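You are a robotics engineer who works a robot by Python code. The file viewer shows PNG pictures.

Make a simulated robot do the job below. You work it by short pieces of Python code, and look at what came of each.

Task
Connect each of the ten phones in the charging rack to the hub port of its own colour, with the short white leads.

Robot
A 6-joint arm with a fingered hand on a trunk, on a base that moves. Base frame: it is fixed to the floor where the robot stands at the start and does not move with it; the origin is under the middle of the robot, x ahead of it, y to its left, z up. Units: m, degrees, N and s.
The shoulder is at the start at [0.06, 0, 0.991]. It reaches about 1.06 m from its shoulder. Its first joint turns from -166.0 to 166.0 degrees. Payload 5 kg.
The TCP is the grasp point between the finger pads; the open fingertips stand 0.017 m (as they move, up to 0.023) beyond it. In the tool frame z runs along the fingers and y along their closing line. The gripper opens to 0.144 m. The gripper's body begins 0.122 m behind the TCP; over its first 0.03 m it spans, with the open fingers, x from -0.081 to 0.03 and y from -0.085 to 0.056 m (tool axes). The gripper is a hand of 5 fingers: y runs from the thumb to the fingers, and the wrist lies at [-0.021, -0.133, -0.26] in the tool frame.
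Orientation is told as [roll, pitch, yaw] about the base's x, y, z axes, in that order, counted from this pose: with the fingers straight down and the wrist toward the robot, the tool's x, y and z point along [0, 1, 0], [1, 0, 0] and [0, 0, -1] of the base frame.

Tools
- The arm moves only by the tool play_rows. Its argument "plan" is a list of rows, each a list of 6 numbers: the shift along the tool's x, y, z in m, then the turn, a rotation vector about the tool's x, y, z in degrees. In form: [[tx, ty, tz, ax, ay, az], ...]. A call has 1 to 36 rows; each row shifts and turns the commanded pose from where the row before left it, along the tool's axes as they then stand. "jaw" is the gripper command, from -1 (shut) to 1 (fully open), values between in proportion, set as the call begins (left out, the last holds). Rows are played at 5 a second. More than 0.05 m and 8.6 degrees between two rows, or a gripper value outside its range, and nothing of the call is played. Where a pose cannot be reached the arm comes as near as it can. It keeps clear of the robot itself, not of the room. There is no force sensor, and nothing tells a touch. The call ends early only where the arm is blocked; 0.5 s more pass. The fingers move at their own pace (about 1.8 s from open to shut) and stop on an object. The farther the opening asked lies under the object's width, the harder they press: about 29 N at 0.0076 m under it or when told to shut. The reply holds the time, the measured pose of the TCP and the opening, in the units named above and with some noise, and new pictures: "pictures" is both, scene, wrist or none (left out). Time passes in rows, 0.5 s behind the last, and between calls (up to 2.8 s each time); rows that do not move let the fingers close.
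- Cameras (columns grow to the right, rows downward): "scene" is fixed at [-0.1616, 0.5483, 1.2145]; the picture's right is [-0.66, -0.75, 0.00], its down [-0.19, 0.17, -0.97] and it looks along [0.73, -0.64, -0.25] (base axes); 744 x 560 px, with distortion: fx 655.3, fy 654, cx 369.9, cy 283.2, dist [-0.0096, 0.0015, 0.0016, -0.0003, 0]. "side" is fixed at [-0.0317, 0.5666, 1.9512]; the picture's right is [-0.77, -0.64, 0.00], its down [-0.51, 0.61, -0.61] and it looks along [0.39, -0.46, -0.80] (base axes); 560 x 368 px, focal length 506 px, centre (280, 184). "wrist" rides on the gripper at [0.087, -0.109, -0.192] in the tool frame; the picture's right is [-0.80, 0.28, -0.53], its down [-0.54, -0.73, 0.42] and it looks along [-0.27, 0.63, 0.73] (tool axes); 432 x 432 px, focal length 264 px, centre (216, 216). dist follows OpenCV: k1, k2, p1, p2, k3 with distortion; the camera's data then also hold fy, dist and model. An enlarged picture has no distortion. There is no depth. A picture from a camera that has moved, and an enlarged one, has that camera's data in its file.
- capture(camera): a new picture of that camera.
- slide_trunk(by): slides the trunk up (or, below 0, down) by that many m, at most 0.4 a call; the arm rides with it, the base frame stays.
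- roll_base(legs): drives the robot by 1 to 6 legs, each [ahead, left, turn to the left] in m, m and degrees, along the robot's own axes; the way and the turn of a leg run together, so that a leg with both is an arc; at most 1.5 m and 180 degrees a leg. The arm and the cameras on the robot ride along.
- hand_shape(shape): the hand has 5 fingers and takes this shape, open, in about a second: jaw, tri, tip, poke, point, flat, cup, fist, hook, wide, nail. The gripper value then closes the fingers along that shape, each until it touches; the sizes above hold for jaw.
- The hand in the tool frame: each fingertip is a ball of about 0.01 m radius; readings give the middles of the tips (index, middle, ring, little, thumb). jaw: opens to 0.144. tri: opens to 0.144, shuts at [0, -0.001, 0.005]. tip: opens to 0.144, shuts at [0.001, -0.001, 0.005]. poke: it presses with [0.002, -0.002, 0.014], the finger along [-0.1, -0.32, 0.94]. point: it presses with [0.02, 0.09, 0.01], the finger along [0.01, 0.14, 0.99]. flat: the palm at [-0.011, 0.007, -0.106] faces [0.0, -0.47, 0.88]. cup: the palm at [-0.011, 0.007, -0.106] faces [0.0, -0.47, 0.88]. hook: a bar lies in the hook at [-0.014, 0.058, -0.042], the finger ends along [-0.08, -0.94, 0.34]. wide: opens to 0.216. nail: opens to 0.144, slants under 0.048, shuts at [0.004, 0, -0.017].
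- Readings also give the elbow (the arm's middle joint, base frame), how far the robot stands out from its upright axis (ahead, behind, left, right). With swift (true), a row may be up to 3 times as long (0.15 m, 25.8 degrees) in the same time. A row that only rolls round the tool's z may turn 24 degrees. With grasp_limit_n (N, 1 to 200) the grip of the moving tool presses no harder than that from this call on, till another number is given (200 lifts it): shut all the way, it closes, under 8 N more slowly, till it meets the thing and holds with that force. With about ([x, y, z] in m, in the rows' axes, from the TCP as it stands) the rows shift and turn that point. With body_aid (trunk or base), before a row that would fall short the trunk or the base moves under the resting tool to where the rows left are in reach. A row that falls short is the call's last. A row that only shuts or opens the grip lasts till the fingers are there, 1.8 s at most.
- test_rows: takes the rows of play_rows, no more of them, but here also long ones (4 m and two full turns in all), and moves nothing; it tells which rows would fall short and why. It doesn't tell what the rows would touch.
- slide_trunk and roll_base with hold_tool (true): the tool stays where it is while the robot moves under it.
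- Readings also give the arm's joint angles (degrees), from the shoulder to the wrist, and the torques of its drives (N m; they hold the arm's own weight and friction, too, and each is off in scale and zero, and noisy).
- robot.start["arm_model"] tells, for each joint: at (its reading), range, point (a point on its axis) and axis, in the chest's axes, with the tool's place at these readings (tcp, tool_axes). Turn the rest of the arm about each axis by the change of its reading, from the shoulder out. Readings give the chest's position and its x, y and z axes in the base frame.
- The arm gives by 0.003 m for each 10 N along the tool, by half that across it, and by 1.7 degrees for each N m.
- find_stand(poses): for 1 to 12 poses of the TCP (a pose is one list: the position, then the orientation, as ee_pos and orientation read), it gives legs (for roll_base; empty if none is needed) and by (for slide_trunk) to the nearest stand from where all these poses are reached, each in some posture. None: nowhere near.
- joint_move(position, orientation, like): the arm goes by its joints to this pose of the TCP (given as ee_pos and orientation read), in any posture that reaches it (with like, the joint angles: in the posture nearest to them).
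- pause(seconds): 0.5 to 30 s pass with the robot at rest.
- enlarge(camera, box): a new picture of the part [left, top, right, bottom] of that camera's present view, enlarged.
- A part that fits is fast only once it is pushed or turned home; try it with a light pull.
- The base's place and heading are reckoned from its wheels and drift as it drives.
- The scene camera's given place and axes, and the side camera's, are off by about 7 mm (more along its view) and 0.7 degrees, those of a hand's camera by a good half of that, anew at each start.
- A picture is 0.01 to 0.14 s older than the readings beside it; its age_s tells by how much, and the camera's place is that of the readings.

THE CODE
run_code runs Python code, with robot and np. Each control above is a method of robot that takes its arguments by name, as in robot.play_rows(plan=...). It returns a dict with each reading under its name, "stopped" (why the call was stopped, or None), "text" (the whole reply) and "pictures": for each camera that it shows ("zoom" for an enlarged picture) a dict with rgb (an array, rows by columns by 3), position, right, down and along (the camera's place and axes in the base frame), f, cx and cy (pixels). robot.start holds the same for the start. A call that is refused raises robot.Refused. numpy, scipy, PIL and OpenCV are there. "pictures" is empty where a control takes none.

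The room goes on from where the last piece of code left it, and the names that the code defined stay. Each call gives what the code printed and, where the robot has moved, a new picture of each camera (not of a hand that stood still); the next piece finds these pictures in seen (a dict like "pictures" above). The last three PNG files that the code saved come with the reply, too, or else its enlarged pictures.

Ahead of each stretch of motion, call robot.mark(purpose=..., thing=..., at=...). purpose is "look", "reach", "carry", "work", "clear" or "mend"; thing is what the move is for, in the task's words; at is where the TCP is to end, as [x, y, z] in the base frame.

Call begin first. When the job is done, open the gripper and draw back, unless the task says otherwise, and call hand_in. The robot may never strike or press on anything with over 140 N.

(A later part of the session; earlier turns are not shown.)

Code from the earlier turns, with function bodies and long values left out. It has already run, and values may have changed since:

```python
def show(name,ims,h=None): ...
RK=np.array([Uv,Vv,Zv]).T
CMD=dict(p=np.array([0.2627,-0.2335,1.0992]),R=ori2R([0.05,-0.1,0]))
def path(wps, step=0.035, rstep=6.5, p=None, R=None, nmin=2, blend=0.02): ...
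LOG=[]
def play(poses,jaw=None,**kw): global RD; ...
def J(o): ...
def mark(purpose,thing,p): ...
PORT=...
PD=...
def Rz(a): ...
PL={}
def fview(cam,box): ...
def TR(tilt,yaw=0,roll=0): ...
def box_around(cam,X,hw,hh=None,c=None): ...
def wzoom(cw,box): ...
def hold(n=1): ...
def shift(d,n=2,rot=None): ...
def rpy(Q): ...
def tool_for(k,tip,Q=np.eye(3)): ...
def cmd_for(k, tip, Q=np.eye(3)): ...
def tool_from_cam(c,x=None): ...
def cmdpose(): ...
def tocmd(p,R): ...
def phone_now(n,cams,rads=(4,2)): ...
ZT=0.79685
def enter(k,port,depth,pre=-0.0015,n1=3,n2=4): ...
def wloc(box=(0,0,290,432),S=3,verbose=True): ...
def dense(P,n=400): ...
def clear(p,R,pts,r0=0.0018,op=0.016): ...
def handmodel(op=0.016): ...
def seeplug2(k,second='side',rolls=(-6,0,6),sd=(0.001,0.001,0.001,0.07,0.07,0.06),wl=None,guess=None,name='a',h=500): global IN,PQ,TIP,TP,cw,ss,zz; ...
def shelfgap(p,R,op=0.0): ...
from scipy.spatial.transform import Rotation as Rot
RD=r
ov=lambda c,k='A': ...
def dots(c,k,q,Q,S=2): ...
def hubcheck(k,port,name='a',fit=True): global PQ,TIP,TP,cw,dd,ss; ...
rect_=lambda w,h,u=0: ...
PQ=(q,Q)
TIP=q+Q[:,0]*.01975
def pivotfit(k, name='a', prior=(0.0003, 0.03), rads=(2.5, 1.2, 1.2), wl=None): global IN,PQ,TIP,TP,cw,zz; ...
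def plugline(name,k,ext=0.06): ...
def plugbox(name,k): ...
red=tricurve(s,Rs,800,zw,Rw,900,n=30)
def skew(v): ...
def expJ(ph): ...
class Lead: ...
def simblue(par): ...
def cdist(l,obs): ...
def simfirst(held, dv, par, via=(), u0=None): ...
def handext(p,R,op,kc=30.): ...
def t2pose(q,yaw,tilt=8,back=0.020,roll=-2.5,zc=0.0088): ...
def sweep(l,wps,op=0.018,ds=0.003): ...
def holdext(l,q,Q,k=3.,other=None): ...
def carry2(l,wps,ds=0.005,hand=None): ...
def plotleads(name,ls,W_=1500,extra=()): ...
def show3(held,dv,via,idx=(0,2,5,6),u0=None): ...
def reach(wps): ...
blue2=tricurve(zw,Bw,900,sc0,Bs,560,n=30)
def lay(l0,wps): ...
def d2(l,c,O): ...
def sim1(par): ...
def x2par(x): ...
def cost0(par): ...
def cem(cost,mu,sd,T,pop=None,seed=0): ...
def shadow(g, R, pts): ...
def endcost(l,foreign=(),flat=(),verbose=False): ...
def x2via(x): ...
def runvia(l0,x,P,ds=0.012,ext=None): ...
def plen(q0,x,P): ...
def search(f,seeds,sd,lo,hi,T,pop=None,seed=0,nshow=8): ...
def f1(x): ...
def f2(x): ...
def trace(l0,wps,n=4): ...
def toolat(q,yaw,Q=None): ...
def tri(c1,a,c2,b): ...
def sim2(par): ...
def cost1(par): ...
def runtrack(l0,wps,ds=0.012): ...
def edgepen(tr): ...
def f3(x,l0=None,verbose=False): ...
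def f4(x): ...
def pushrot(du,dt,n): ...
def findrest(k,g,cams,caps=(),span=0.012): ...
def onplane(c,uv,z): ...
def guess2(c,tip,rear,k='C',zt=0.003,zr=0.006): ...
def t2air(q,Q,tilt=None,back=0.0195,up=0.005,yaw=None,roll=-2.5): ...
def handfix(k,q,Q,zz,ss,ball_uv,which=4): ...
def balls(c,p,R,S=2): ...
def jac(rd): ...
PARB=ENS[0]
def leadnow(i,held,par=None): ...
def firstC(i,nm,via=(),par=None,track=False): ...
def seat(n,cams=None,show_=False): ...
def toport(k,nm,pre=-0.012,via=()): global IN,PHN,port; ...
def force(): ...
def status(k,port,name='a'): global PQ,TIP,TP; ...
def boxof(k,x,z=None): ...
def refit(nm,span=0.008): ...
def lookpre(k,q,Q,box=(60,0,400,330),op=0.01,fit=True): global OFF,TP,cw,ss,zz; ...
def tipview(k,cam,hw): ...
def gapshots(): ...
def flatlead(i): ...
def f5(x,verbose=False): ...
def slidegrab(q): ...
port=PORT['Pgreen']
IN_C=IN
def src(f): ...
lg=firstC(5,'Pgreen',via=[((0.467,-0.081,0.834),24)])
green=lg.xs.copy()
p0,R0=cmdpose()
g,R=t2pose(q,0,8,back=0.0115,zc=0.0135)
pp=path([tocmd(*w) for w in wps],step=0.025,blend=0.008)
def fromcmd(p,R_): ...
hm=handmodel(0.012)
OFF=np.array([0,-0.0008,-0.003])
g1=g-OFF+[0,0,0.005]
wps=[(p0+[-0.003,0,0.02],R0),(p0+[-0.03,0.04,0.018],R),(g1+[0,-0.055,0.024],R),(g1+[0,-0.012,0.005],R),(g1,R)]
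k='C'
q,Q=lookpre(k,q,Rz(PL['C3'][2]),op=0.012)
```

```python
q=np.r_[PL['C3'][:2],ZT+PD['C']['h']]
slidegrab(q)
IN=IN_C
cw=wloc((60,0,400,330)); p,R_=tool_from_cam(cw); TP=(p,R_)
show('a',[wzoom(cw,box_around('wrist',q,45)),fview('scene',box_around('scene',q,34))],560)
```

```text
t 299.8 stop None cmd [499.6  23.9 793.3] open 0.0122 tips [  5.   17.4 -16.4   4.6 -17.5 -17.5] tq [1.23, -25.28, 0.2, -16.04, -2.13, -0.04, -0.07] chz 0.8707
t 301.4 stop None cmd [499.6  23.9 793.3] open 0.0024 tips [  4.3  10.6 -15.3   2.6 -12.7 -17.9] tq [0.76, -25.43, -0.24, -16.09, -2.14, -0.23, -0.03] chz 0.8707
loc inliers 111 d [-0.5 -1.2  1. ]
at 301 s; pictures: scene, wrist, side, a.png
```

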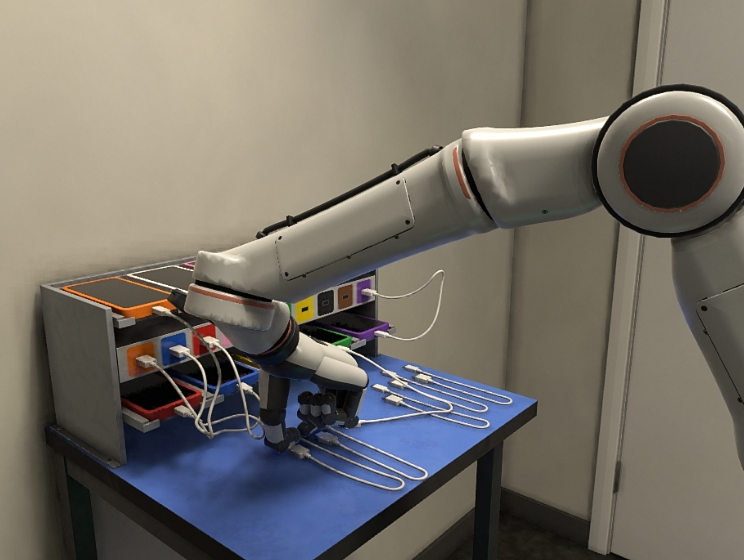

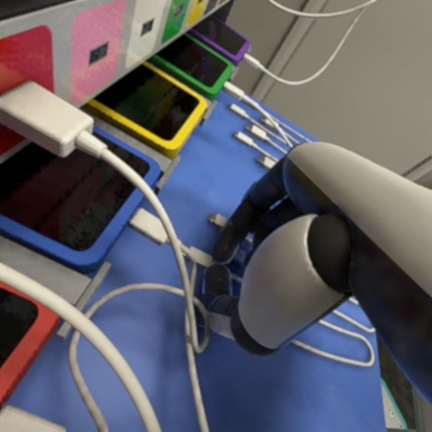

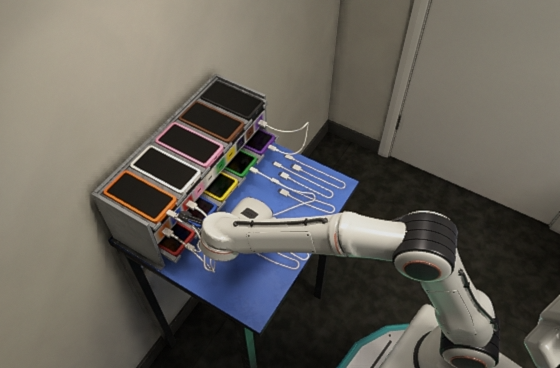

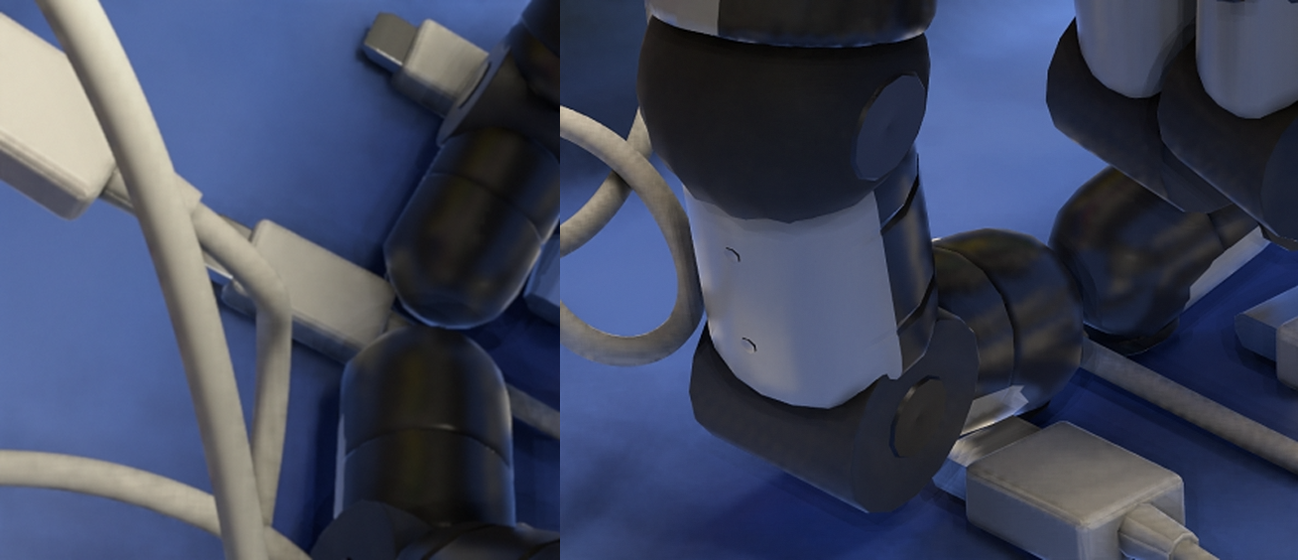

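```python
mark('carry','phone plug to the yellow phone',tocmd(PORT['Pyellow']-[0.055,0,0.008],R)[0])
play(shift([0,0,0.0015],n=2))
cw=wloc((60,0,400,330)); p,R_=tool_from_cam(cw); TP=(p,R_); print(np.round((p-cmdpose()[0])*1e3,2))
show('a',[wzoom(cw,box_around('wrist',q,35)),fview('scene',box_around('scene',q-[0.02,0,0],24))],560)
```

```text
t 302.3 stop None cmd [499.6  23.9 794.8] open 0.0017 tips [  4.3  10.6 -15.3   2.6 -12.7 -17.9] tq [1.13, -25.32, 0.76, -17.19, -2.44, -0.16, 0.03] chz 0.8707
loc inliers 121 d [-0.1 -1.1  1.5]
[-0.76 -0.83 -2.6 ]
at 302 s; pictures: scene, wrist, side, a.png
```

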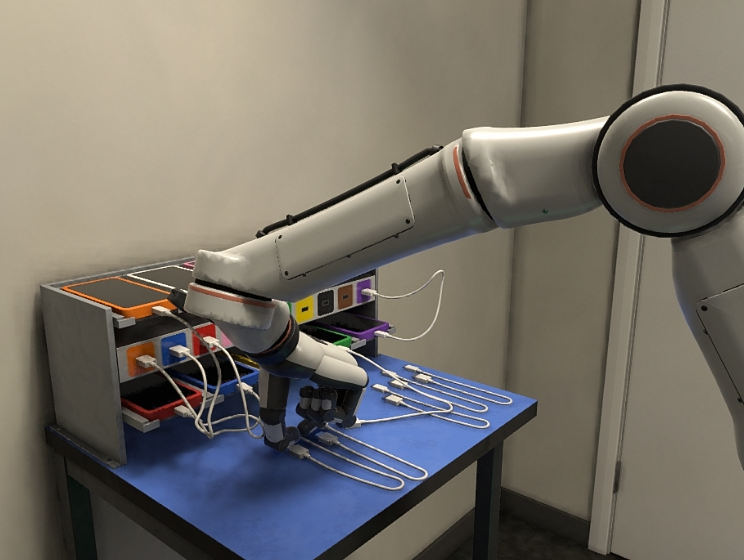

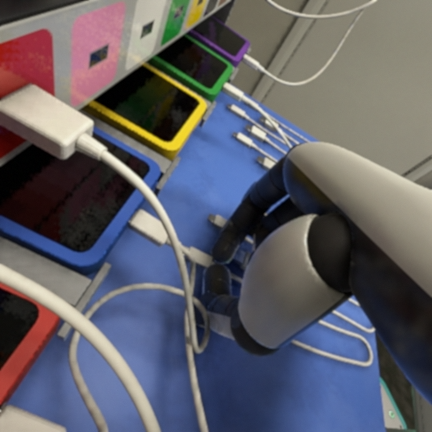

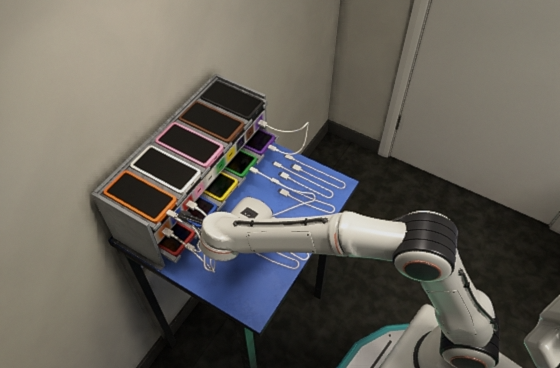

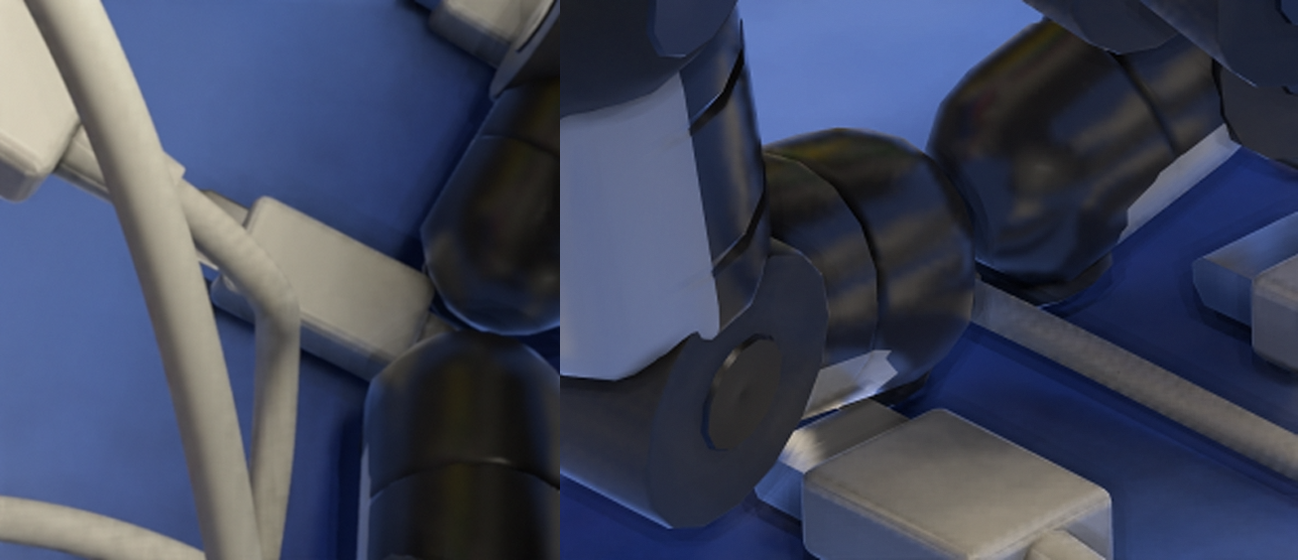

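```python
play(shift([0,-0.002,0.012],n=3))
cw=wloc((60,0,400,330)); p,R_=tool_from_cam(cw); TP=(p,R_); print(np.round((p-cmdpose()[0])*1e3,2))
qq=p+R_@IN[0]
show('a',[wzoom(cw,box_around('wrist',qq,35)),fview('scene',box_around('scene',qq-[0.02,0,0],24))],560)
```

```text
t 303.3 stop None cmd [499.6  21.9 806.9] open 0.0021 tips [  4.3  10.6 -15.3   2.6 -12.7 -17.9] tq [0.85, -26.34, 0.11, -16.71, -2.5, -0.3, 0.03] chz 0.8707
loc inliers 149 d [-1.2 -0.9  0.7]
[-0.64 -0.53 -2.86]
at 303 s; pictures: scene, wrist, side, a.png
```

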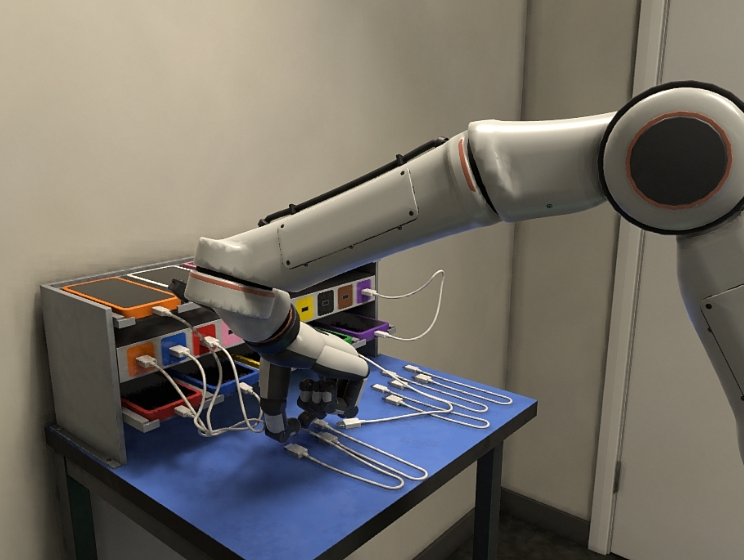

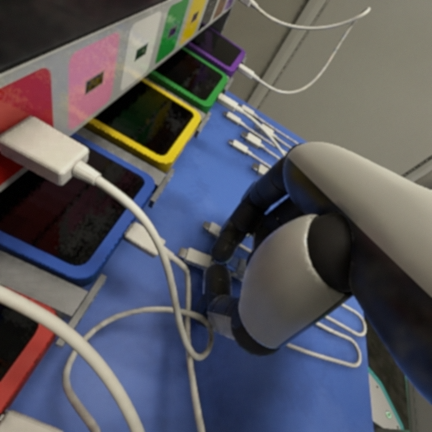

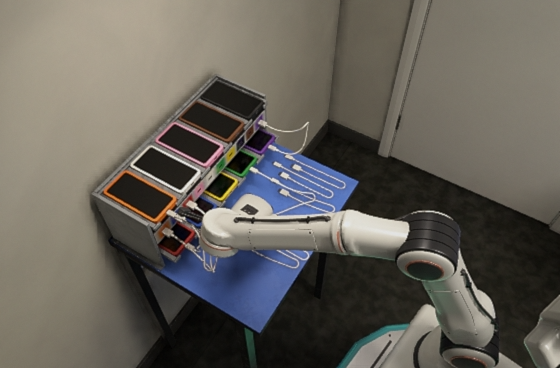

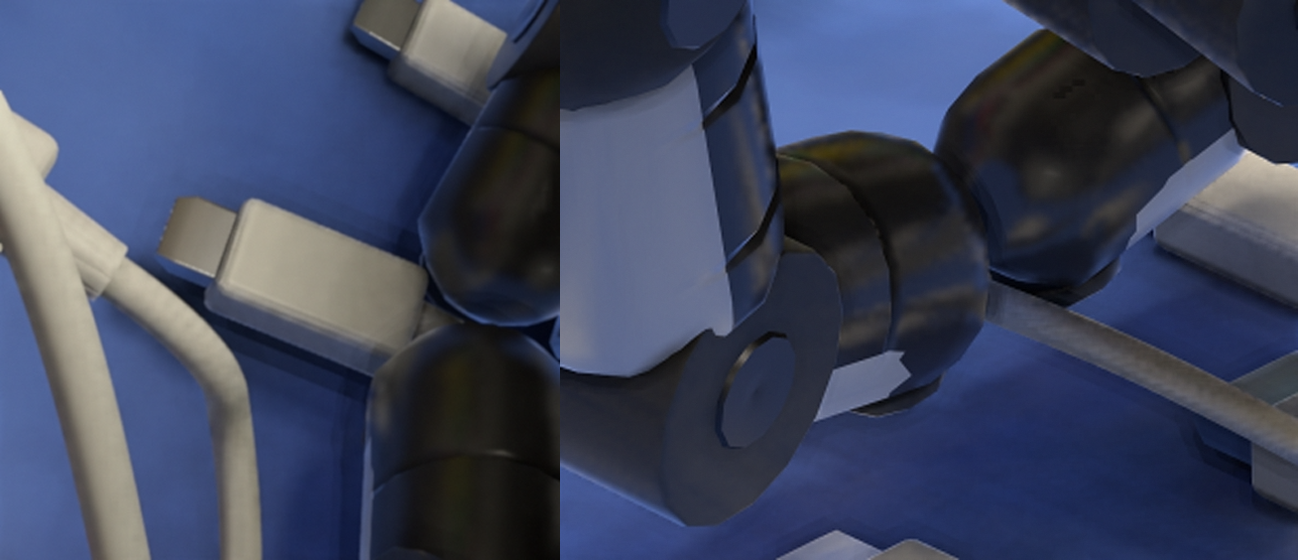

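```python
PL['A3']=np.array([0.474,0.0475,0.03]); refit('A3',0.012)
def simC3(via,par=None):
    l=Lead('C',[0.5217,0.0237,ZT+PD['C']['h']],0,par or PARB,du=0.5217-PL['A3'][0]) 
    P=PORT['Pyellow']-[0.011,0,0]
    return l.go([((0.52,0.022,0.814),0)]+via+[(P-[0.03,0,0],0),(P,0)],ds=0.008)
ls=[]
for via in ([],[((0.50,-0.025,0.845),24)],[((0.515,-0.03,0.845),24)],[((0.48,-0.02,0.84),24)],[((0.50,-0.05,0.845),24)],[((0.50,0.0,0.845),24)],[((0.46,-0.02,0.84),24)]):
    l=simC3(via); print(via); endcost(l,[dense(red,60),dense(blue2,60),dense(green,60)],[flatlead(4)],True); ls.append(l)
plotleads('a',ls,extra=[red,blue2,green])
```

```text
flat [474.4  50.2] 0.5 12.3
[]
([484, 48, 800], [-0.5, -0.2, 46.3], 'apex', [387, -47, 798]) {'roll': 0.0, 'pitch': 0.0, 'yaw': 0.1, 'edge': 0.0, 'own': 0.1, 'for': 0.2, 'flat': 2.6, 'rack': 0.0}
[((0.5, -0.025, 0.845), 24)]
([479, 45, 800], [-0.6, -0.2, 49.7], 'apex', [387, -55, 798]) {'roll': 0.0, 'pitch': 0.0, 'yaw': 0.1, 'edge': 0.0, 'own': 0.2, 'for': 0.1, 'flat': 4.8, 'rack': 0.0}
[((0.515, -0.03, 0.845), 24)]
([480, 46, 800], [-0.5, -0.2, 49.3], 'apex', [387, -53, 798]) {'roll': 0.0, 'pitch': 0.0, 'yaw': 0.1, 'edge': 0.0, 'own': 0.1, 'for': 0.1, 'flat': 4.0, 'rack': 0.0}
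[((0.48, -0.02, 0.84), 24)]
([475, 45, 800], [-0.6, -0.2, 52.0], 'apex', [388, -59, 798]) {'roll': 0.0, 'pitch': 0.0, 'yaw': 0.1, 'edge': 0.0, 'own': 0.1, 'for': 0.1, 'flat': 4.9, 'rack': 0.0}
[((0.5, -0.05, 0.845), 24)]
([478, 45, 800], [-0.6, -0.2, 50.3], 'apex', [388, -57, 798]) {'roll': 0.0, 'pitch': 0.0, 'yaw': 0.1, 'edge': 0.0, 'own': 0.2, 'for': 0.1, 'flat': 5.0, 'rack': 0.0}
[((0.5, 0.0, 0.845), 24)]
([480, 46, 800], [-0.5, -0.2, 48.9], 'apex', [387, -54, 798]) {'roll': 0.0, 'pitch': 0.0, 'yaw': 0.1, 'edge': 0.0, 'own': 0.2, 'for': 0.1, 'flat': 4.5, 'rack': 0.0}
[((0.46, -0.02, 0.84), 24)]
([466, 44, 800], [-0.6, -0.2, 58.2], 'apex', [390, -69, 798]) {'roll': 0.0, 'pitch': 0.0, 'yaw': 0.1, 'edge': 0.0, 'own': 0.0, 'for': 0.0, 'flat': 6.7, 'rack': 0.0}
at 303 s; pictures: a.png
```

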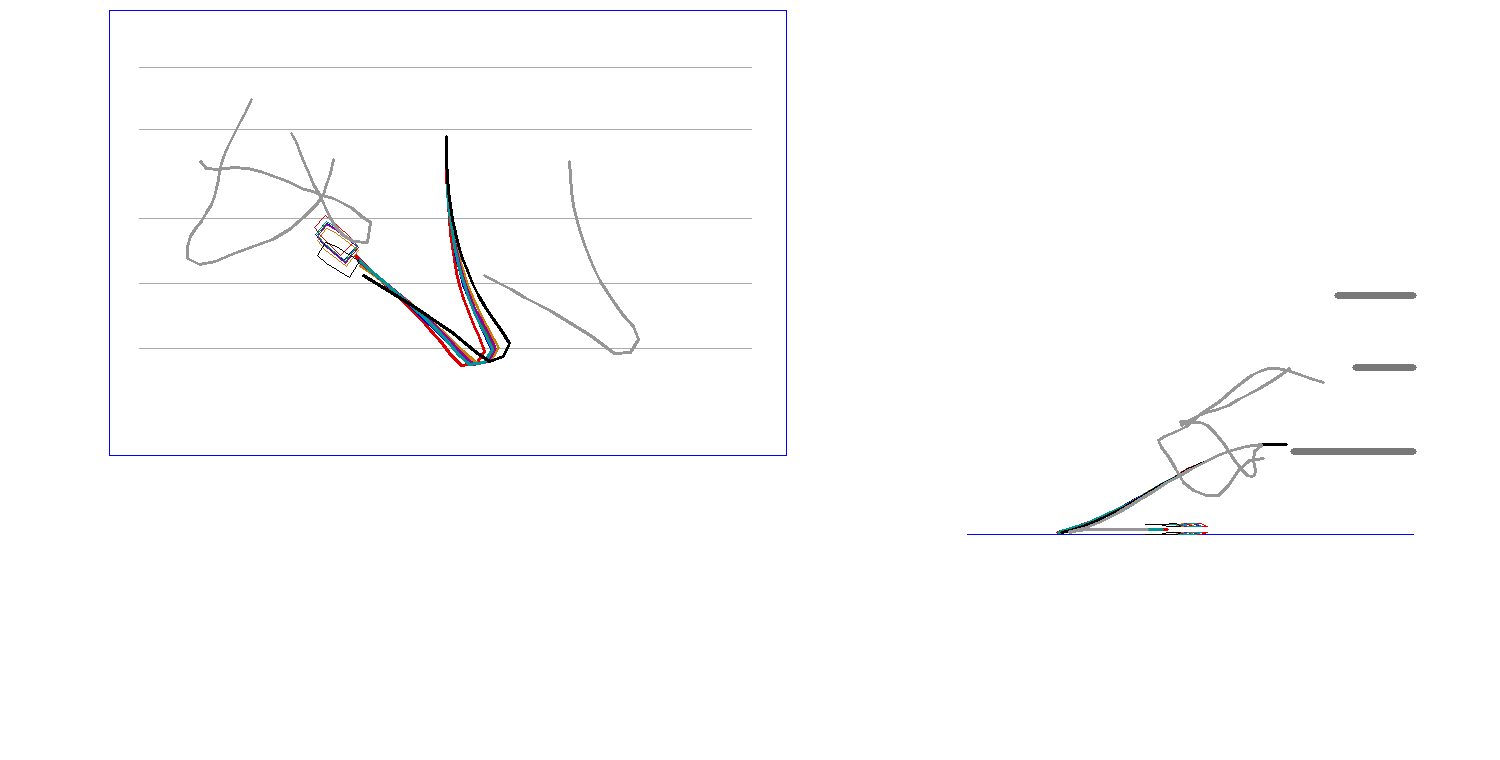

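```python
v1=toolat((0.518,-0.018,0.850),24)
play(path([tocmd(v1[0]-OFF,v1[1])],step=0.022,rstep=6))
IN=seeplug2(k,'scene',wl=wloc((0,0,330,330)),sd=(0.002,0.002,0.0015,0.1,0.12,0.12))
print(np.round(IN[0]*1e3,2),rpy(TR(15)@IN[1]))
```

```text
t 304.8 stop None cmd [498.4 -27.2 844.9] open 0.0008 tips [  4.3  10.6 -15.3   2.9 -13.1 -16.4] tq [1.33, -22.93, 0.03, -17.57, -2.25, -0.73, 0.03] chz 0.8711
loc inliers 240 d [-0.3 -1.8  1.6]
   [514.44 -20.03 849.14] [-4.   4.1 29.3] 37.5 0.28
   [514.26 -19.82 849.48] [-4.8  5.2 28.6] 37.0 0.14
   [514.27 -19.83 849.38] [-3.6  4.7 29. ] 36.8 0.14
  ref [514.16 -19.73 849.61] [-4.4  5.4 28.6] du 0.07 n [62, 38] med 0.3 sd [0.11 0.09 0.12 0.59 0.37 0.29]
in hand [20.66 -0.65 -4.58] [-2.3 -2.3  4.6] tip [529.38 -11.45 847.96] tool-cmd [-2.   -1.6  -2.47]
balls in plug frame [-19.2 -10.    6.5] [-18.9  13.7   8.1]
Traceback (most recent call last):
  File "code278", line 4, in <module>
    print(np.round(IN[0]*1e3,2),rpy(TR(15)@IN[1]))
                   ~~^^^
TypeError: 'NoneType' object is not subscriptable
at 305 s; pictures: scene, wrist, side, a.png
```

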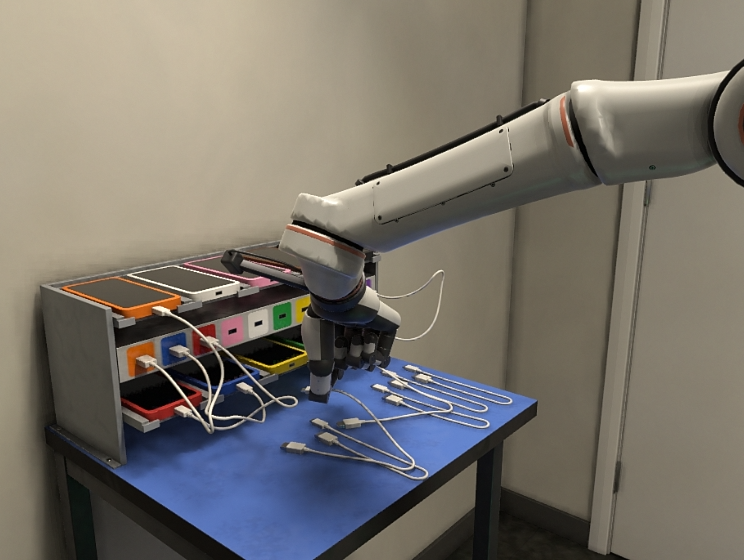

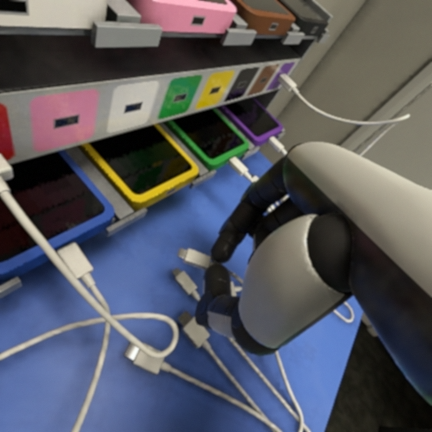

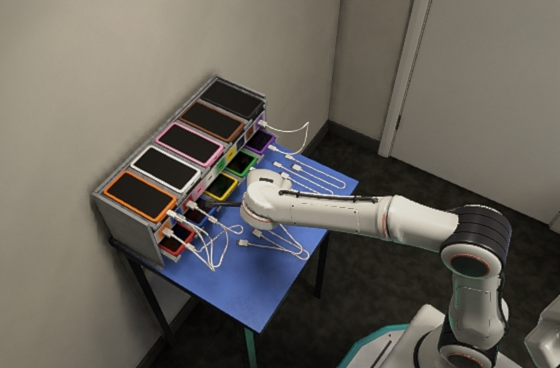

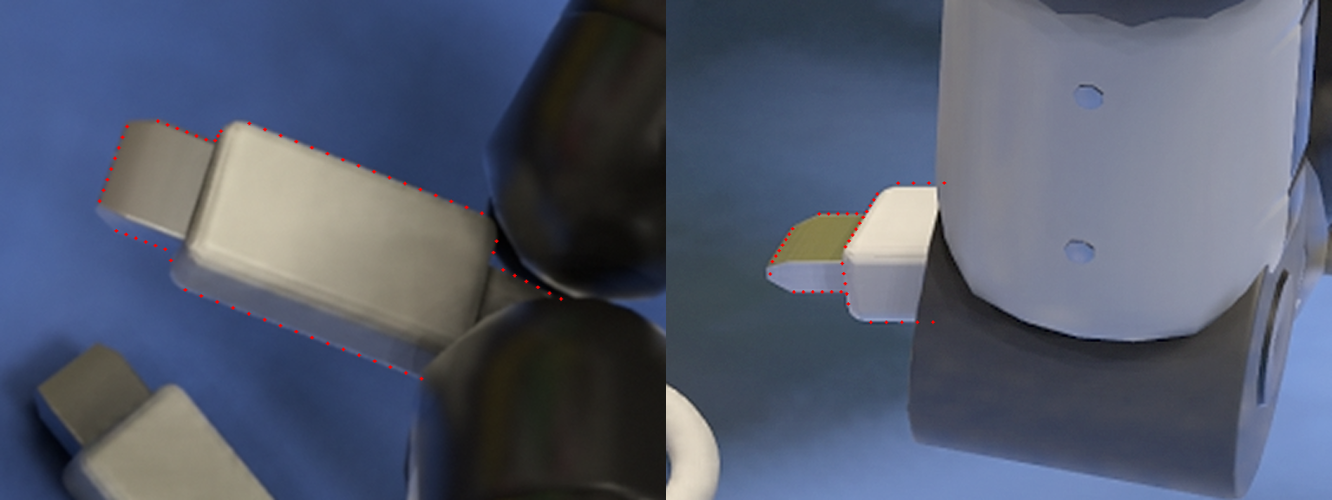

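```python
p,R_=TP; IN=(R_.T@(PQ[0]-p),R_.T@PQ[1]); print(np.round(IN[0]*1e3,2),rpy(TR(15)@IN[1]))
g,R=tool_for(k,PORT['Pyellow']+[0.007,0,0]); print(shelfgap(g,R), clear(g,R,dense(red,100),op=0))
toport(k,'Pyellow',pre=-0.011)
```

```text
[20.66 -0.65 -4.58] [-2.3 -2.3  4.6]
{'index': 19.8, 'thumb': 17.2, 'middle': 45.9, 'ring': 72.0, 'little': 95.2, 'palm': 60.0} {'index': 72.0, 'thumb': 26.8, 'middle': 54.6, 'ring': 41.3, 'little': 42.2, 'palm': 85.2}
t 306.1 stop None cmd [528.1 -33.  859.3] open 0.0008 tips [  4.3  10.6 -15.3   2.9 -13.1 -16.4] tq [1.51, -26.22, 0.5, -17.39, -2.36, -0.62, -0.04] chz 0.8711
loc inliers 170 d [-1.  -0.5  0.4]
slide -0.05 side 0.17 pivot -0.9 roll -1.6 n 62 med 0.15 n dir [ 0.   -0.9   0.44] tip [562.99 -34.95 866.26] [-1.5  0.5  0.8] tool-cmd [-1.57 -1.04 -1.8 ]
phone (wrist) [-0.17 -0.01  0.06]
tip-port [-10.28   0.99   0.42] in hand [20.59 -0.75 -4.53] [-3.9 -1.8  5.3] [-16.3, 19.6, 0.0, 86.5, -64.3, 89.0, 91.8]
at 306 s; pictures: scene, wrist, side, a.png
```

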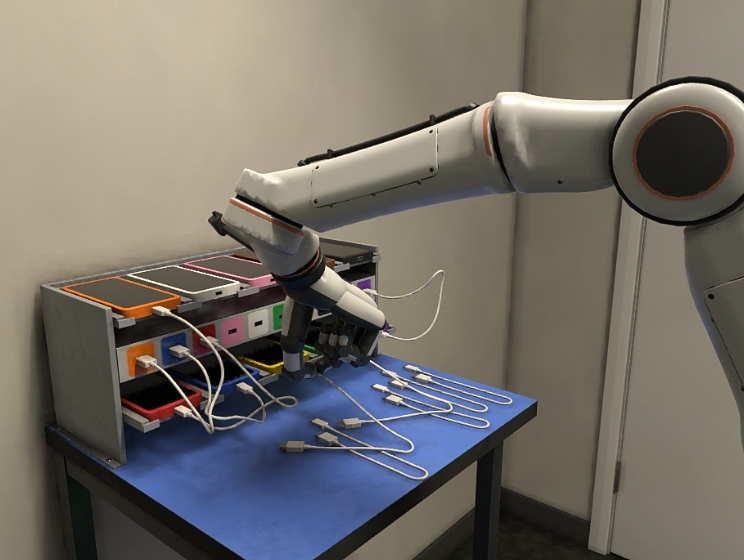

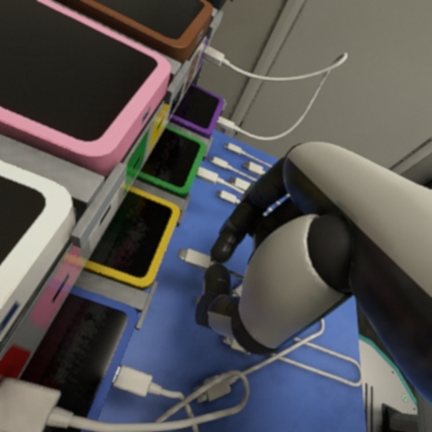

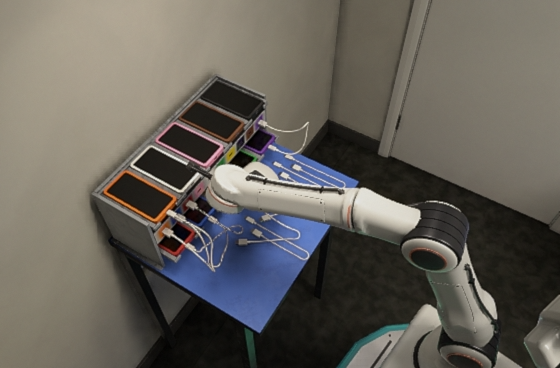

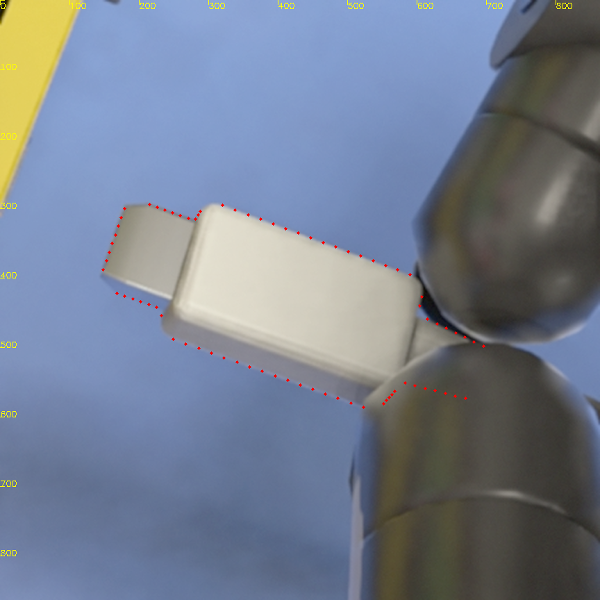

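```python
mark('work','lead plug into the yellow phone',cmd_for(k,port+[0.007,0,0])[0])
T0=np.array(RD['joint torques'])
play(enter(k,port,0.004,pre=-0.002))
dp=status(k,port)
print(np.round(phone_now('Pyellow',[wzoom(cw,box_around('wrist',port+[0.02,0,0],80))])*[1e3,1e3,57.3],2))
```

```text
t 307.9 stop None cmd [542.5 -33.3 858.6] open 0.0 tips [  4.3  10.6 -15.3   1.8 -13.1 -16.8] tq [1.08, -27.37, 0.13, -19.29, -2.47, -1.53, 0.22] chz 0.8711
loc inliers 141 d [-0.5  0.3  0.2]
slide 0.27 side 0.55 pivot -1.6 roll 4.4 n 49 med 0.2 n dir [ 0.   -0.91  0.42] tip [576.78 -35.38 865.13] [4.1 0.5 1.6] tool-cmd [-2.35 -1.06 -2.43]
tip-port [ 3.51  0.57 -0.71] F 4.6
[ 1.09 -0.06  0.05]
at 308 s; pictures: scene, wrist, side, a.png
```

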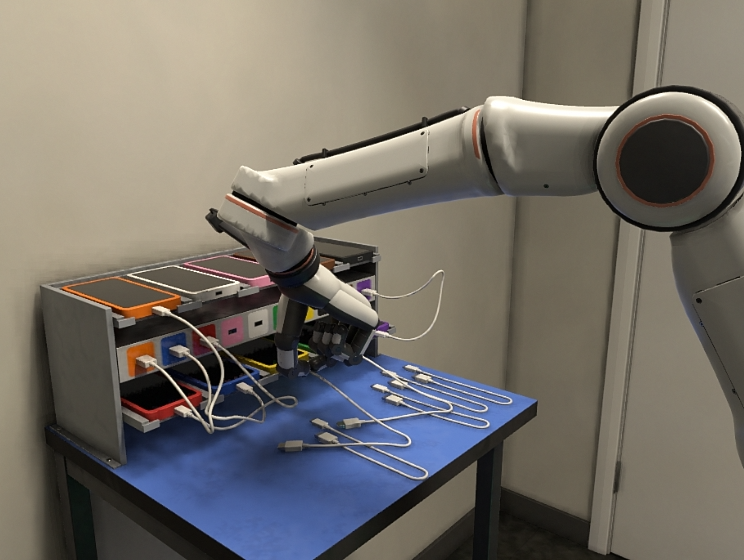

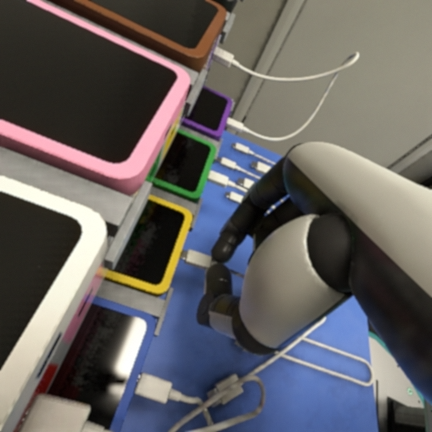

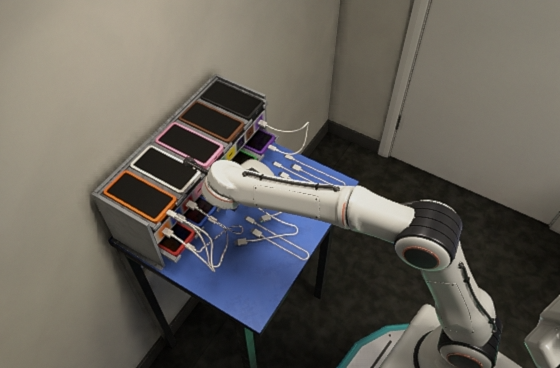

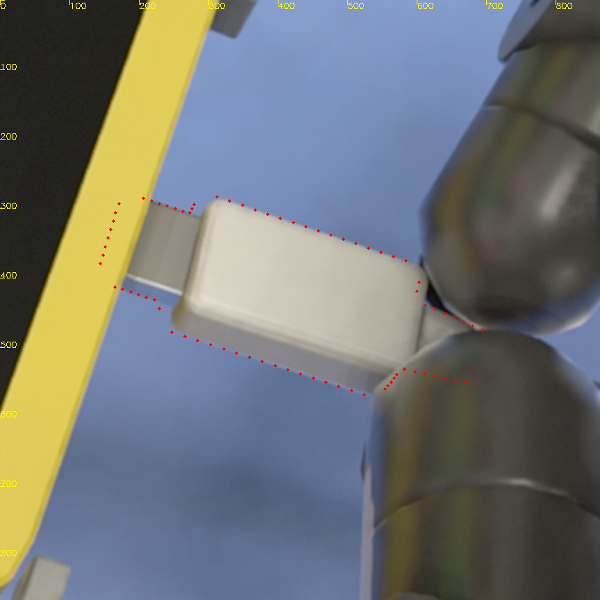

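```python
play(shift([0.0092,0,0],n=5)); dp=status(k,port)
```

```text
t 309.3 stop None cmd [551.7 -33.2 858.6] open 0.0 tips [  4.   13.2 -13.6   1.8 -13.1 -16.8] tq [0.31, -27.45, 0.58, -20.8, -2.66, -1.93, 0.15] chz 0.8711
loc inliers 85 d [-2.1 -0.6  2.5]
slide -0.10 side 0.49 pivot 0.7 roll -0.1 n 19 med 0.36 n dir [-0.   -0.91  0.41] tip [585.52 -36.77 865.5 ] [-0.3 -0.6 -0.5] tool-cmd [-2.47 -1.17 -2.66]
tip-port [12.25 -0.83 -0.33] F 7.1
at 309 s; pictures: scene, wrist, side, a.png
```

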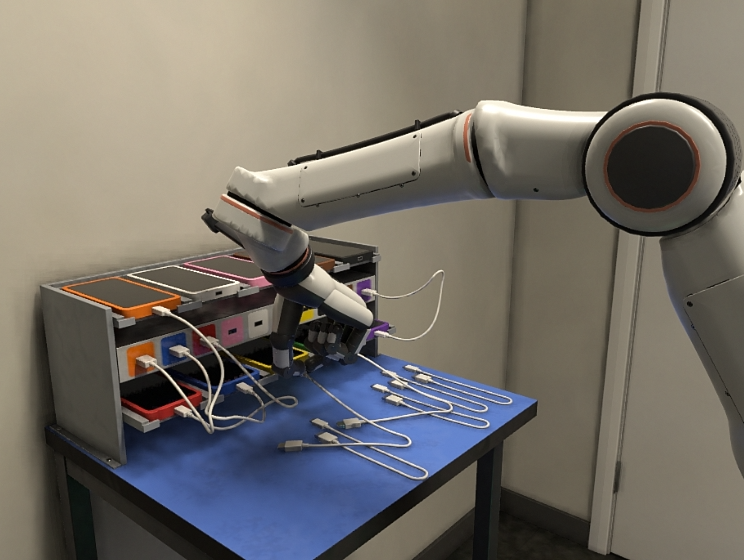

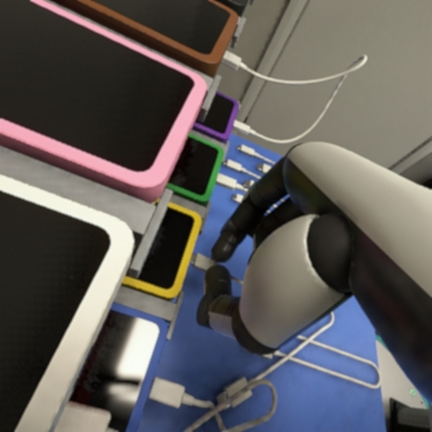

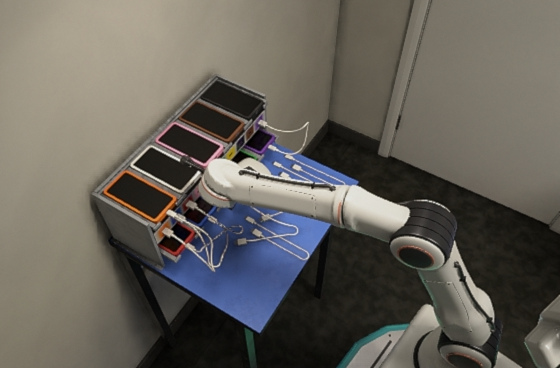

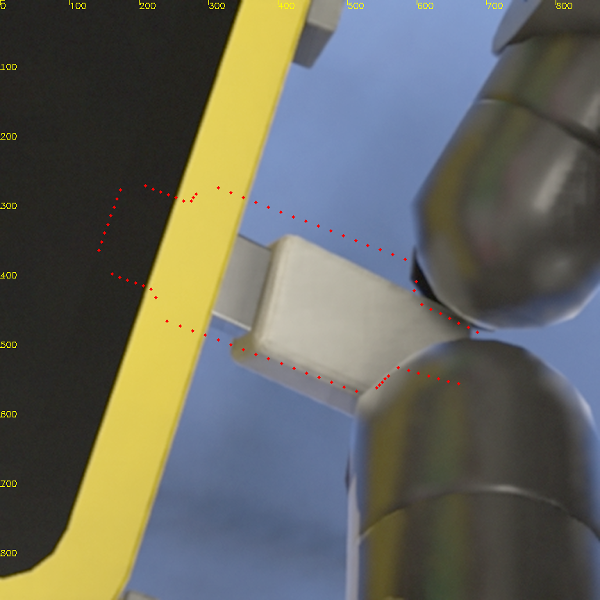

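```python
z1=wzoom(cw,box_around('wrist',port-[0.012,0,0],40)); s1=fview('scene',box_around('scene',port-[0.02,0,0],26)); d1=fview('side',box_around('side',port-[0.02,0,0],20))
show('a',[z1,s1],700)
print(RD['fingertips'])
```

```text
[[0.004, 0.0132, -0.0136], [-0.0127, -0.0029, -0.0825], [-0.0347, -0.0054, -0.0936], [-0.0522, -0.0076, -0.1005], [0.0018, -0.0131, -0.0168]]
at 309 s; pictures: a.png
```

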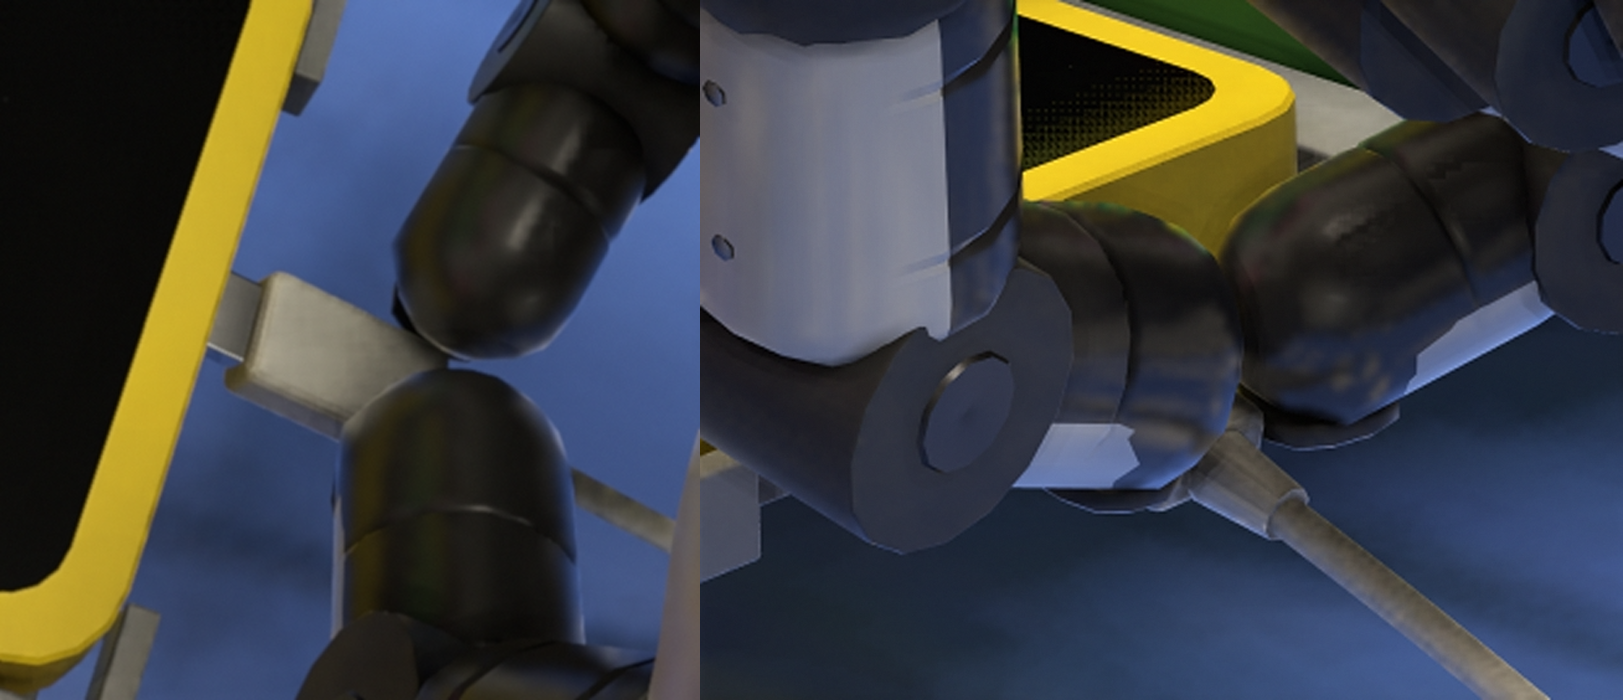

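```python
Qg=Rot.from_euler('xyz',[0,-10,0],degrees=True).as_matrix(); qg=port+[0.0035,0,0]-Qg[:,0]*0.0174
INsave=IN; p,R_=TP
IN=(R_.T@(qg-p),R_.T@Qg)
seeplug2(k,'scene',wl=cw,sd=(0.001,0.001,0.001,0.08,0.1,0.08))
print(np.round((TIP-port)*1e3,2))
```

```text
[559.99 -35.97 861.19] [  0.1 -16.4   2. ] 22.5 -0.29
   [560.16 -35.96 861.14] [ -1.6 -16.1   2. ] 22.2 0.04
   [559.94 -35.97 861.11] [  0.8 -15.6   1.5] 22.1 -0.21
  ref [560.   -35.98 861.2 ] [  0.2 -16.6   2.3] du -0.13 n [36, 21] med 0.21 sd [0.1  0.06 0.13 0.65 0.73 0.52]
in hand [11.88  0.26 -2.68] [ -3.8 -18.    8.6] tip [576.66 -35.32 866.16] tool-cmd [-2.6  -1.17 -2.66]
balls in plug frame [ -9.  -12.   11.1] [-7.3 14.3 14.9]
[3.39 0.62 0.33]
at 309 s; pictures: a.png
```

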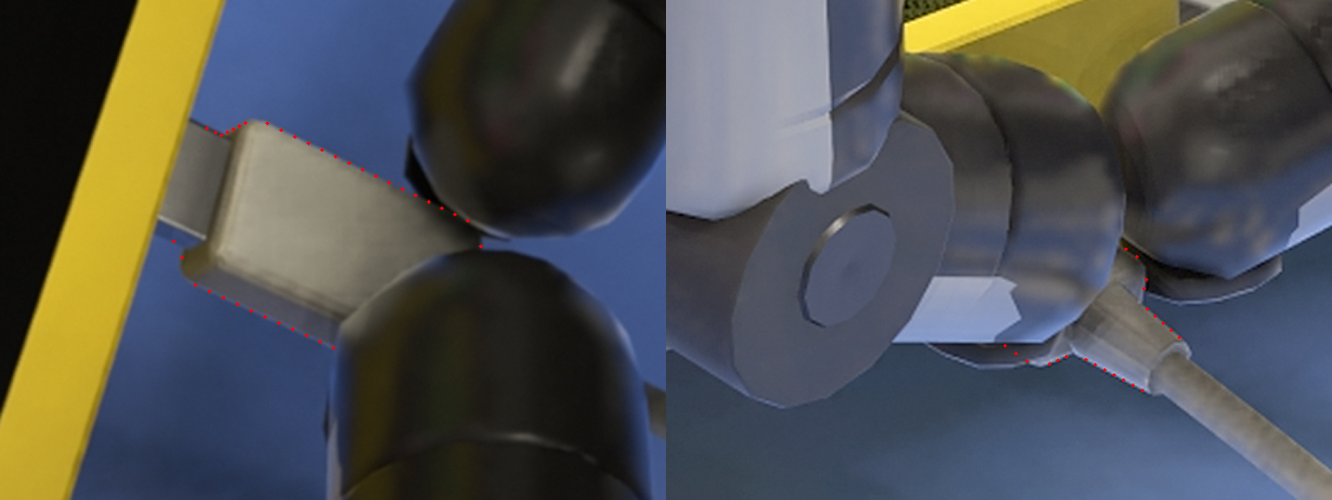

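```python
mark('mend','tilted plug in the yellow phone',CMD['p']+RK@np.array([-0.003,0,0.007]))
play(shift([-0.003,0.0004,0.0068],n=4))
cw=wloc((0,0,330,330)); p,R_=tool_from_cam(cw)
Qg=Rot.from_euler('xyz',[0,-3,0],degrees=True).as_matrix(); qg=port+[0.0035,0,0]-Qg[:,0]*0.0174
IN=(R_.T@(qg-p),R_.T@Qg)
seeplug2(k,'scene',wl=cw,sd=(0.001,0.001,0.001,0.08,0.1,0.08))
print(np.round((TIP-port)*1e3,2),force())
```

```text
t 310.5 stop None cmd [548.7 -32.8 865.4] open 0.0005 tips [  4.2  11.7 -14.    4.8 -13.1 -17.5] tq [1.32, -27.84, 0.18, -17.07, -2.3, -0.56, -0.03] chz 0.8711
loc inliers 86 d [-0.5 -0.7 -0.5]
   [559.59 -35.44 865.9 ] [ 3.5  0.5 -0.4] 24.7 -0.17
   [559.6  -35.52 865.81] [ 4.6  0.8 -0.5] 24.5 0.01
   [559.74 -35.51 865.85] [ 3.6  0.4 -0.2] 24.1 0.12
  ref [559.45 -35.53 865.78] [ 4.5  1.2 -0.8] du -0.25 n [34, 31] med 0.15 sd [0.1  0.04 0.06 0.38 0.3  0.3 ]
in hand [12.22  0.29 -0.45] [ 1.  -0.4  4.3] tip [576.85 -35.76 865.42] tool-cmd [-0.99 -1.16 -2.82]
balls in plug frame [-12.  -10.3  11.3] [-10.4  14.5  14.4]
[ 3.58  0.18 -0.42] -0.5
at 311 s; pictures: scene, wrist, side, a.png
```

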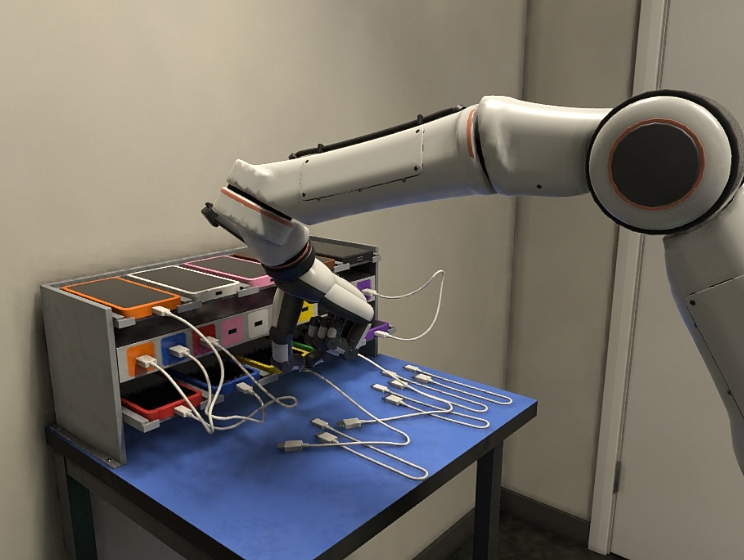

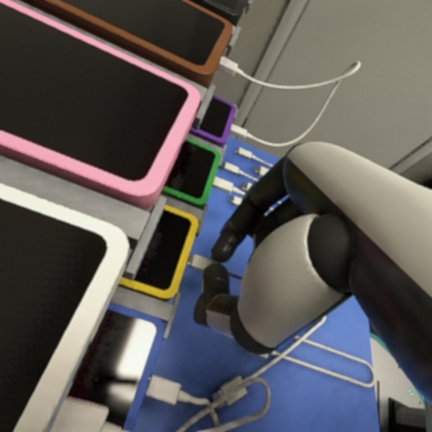

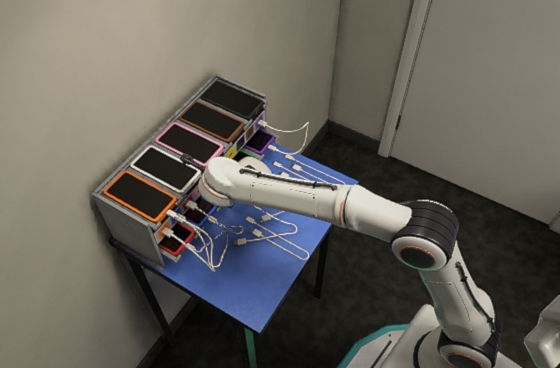

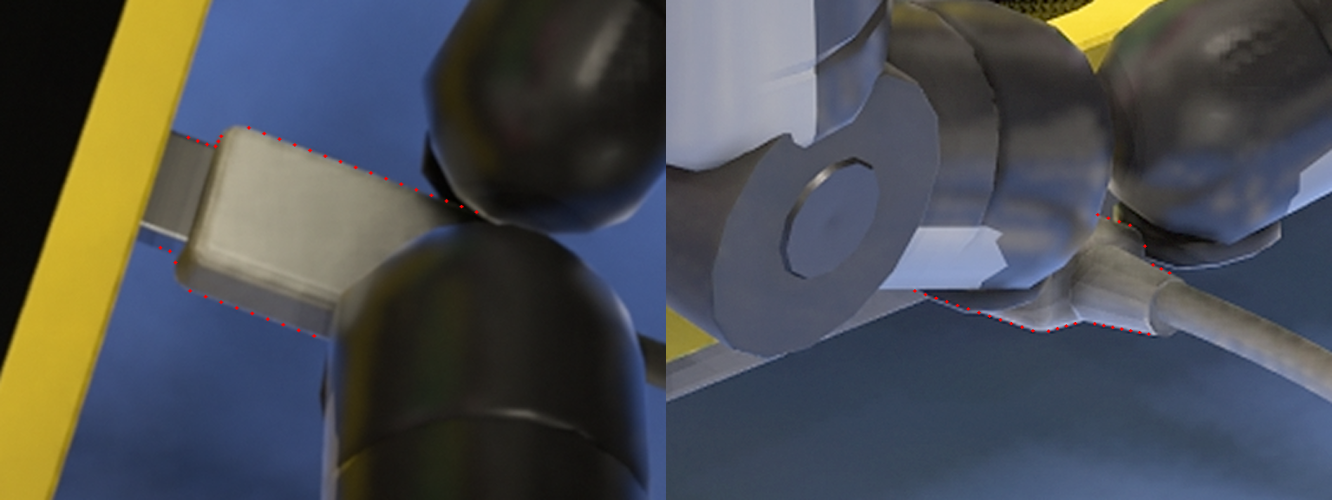

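```python
mark('work','lead plug into the yellow phone',CMD['p']+RK@np.array([0.009,0,0]))
play(shift([0.004,0,0],n=3))
def look2(dep,pit=0):
    global IN,cw
    cw=wloc((0,0,330,330)); p,R_=tool_from_cam(cw)
    Qg=Rot.from_euler('xyz',[0,pit,0],degrees=True).as_matrix(); qg=port+[dep,0,0]-Qg[:,0]*(PD[k]['l']+PD[k]['ml'])
    IN=(R_.T@(qg-p),R_.T@Qg)
    seeplug2(k,'scene',wl=cw,sd=(0.001,0.001,0.001,0.08,0.1,0.08))
    print(np.round((TIP-port)*1e3,2),force())
look2(0.005)
```

```text
t 311.4 stop None cmd [552.7 -32.8 865.4] open 0.0006 tips [  4.2  11.7 -14.    2.9 -13.7 -16.8] tq [-0.48, -26.67, 0.01, -20.36, -2.57, -2.1, 0.18] chz 0.8711
loc inliers 75 d [-1.7 -1.7  0.5]
   [559.57 -36.11 865.18] [ 6.5  1.6 -0.3] 25.3 -0.06
   [559.55 -36.   865.28] [ 7.1  1.5 -0.3] 24.5 -0.25
   [559.45 -35.65 866.07] [-0.1 -1.3  0.7] 23.2 -0.45
  ref [559.47 -35.92 865.5 ] [5.6 0.3 0.4] du -0.28 n [35, 23] med 0.1 sd [0.11 0.05 0.09 0.45 0.43 0.37]
in hand [11.64  0.04 -0.93] [ 2.  -1.4  5.8] tip [576.87 -35.79 865.41] tool-cmd [-4.34 -1.81 -3.42]
balls in plug frame [-11.4 -10.1  11.3] [-10.8  15.4  12.8]
[ 3.6   0.15 -0.43] 7.4
at 311 s; pictures: scene, wrist, side, a.png
```

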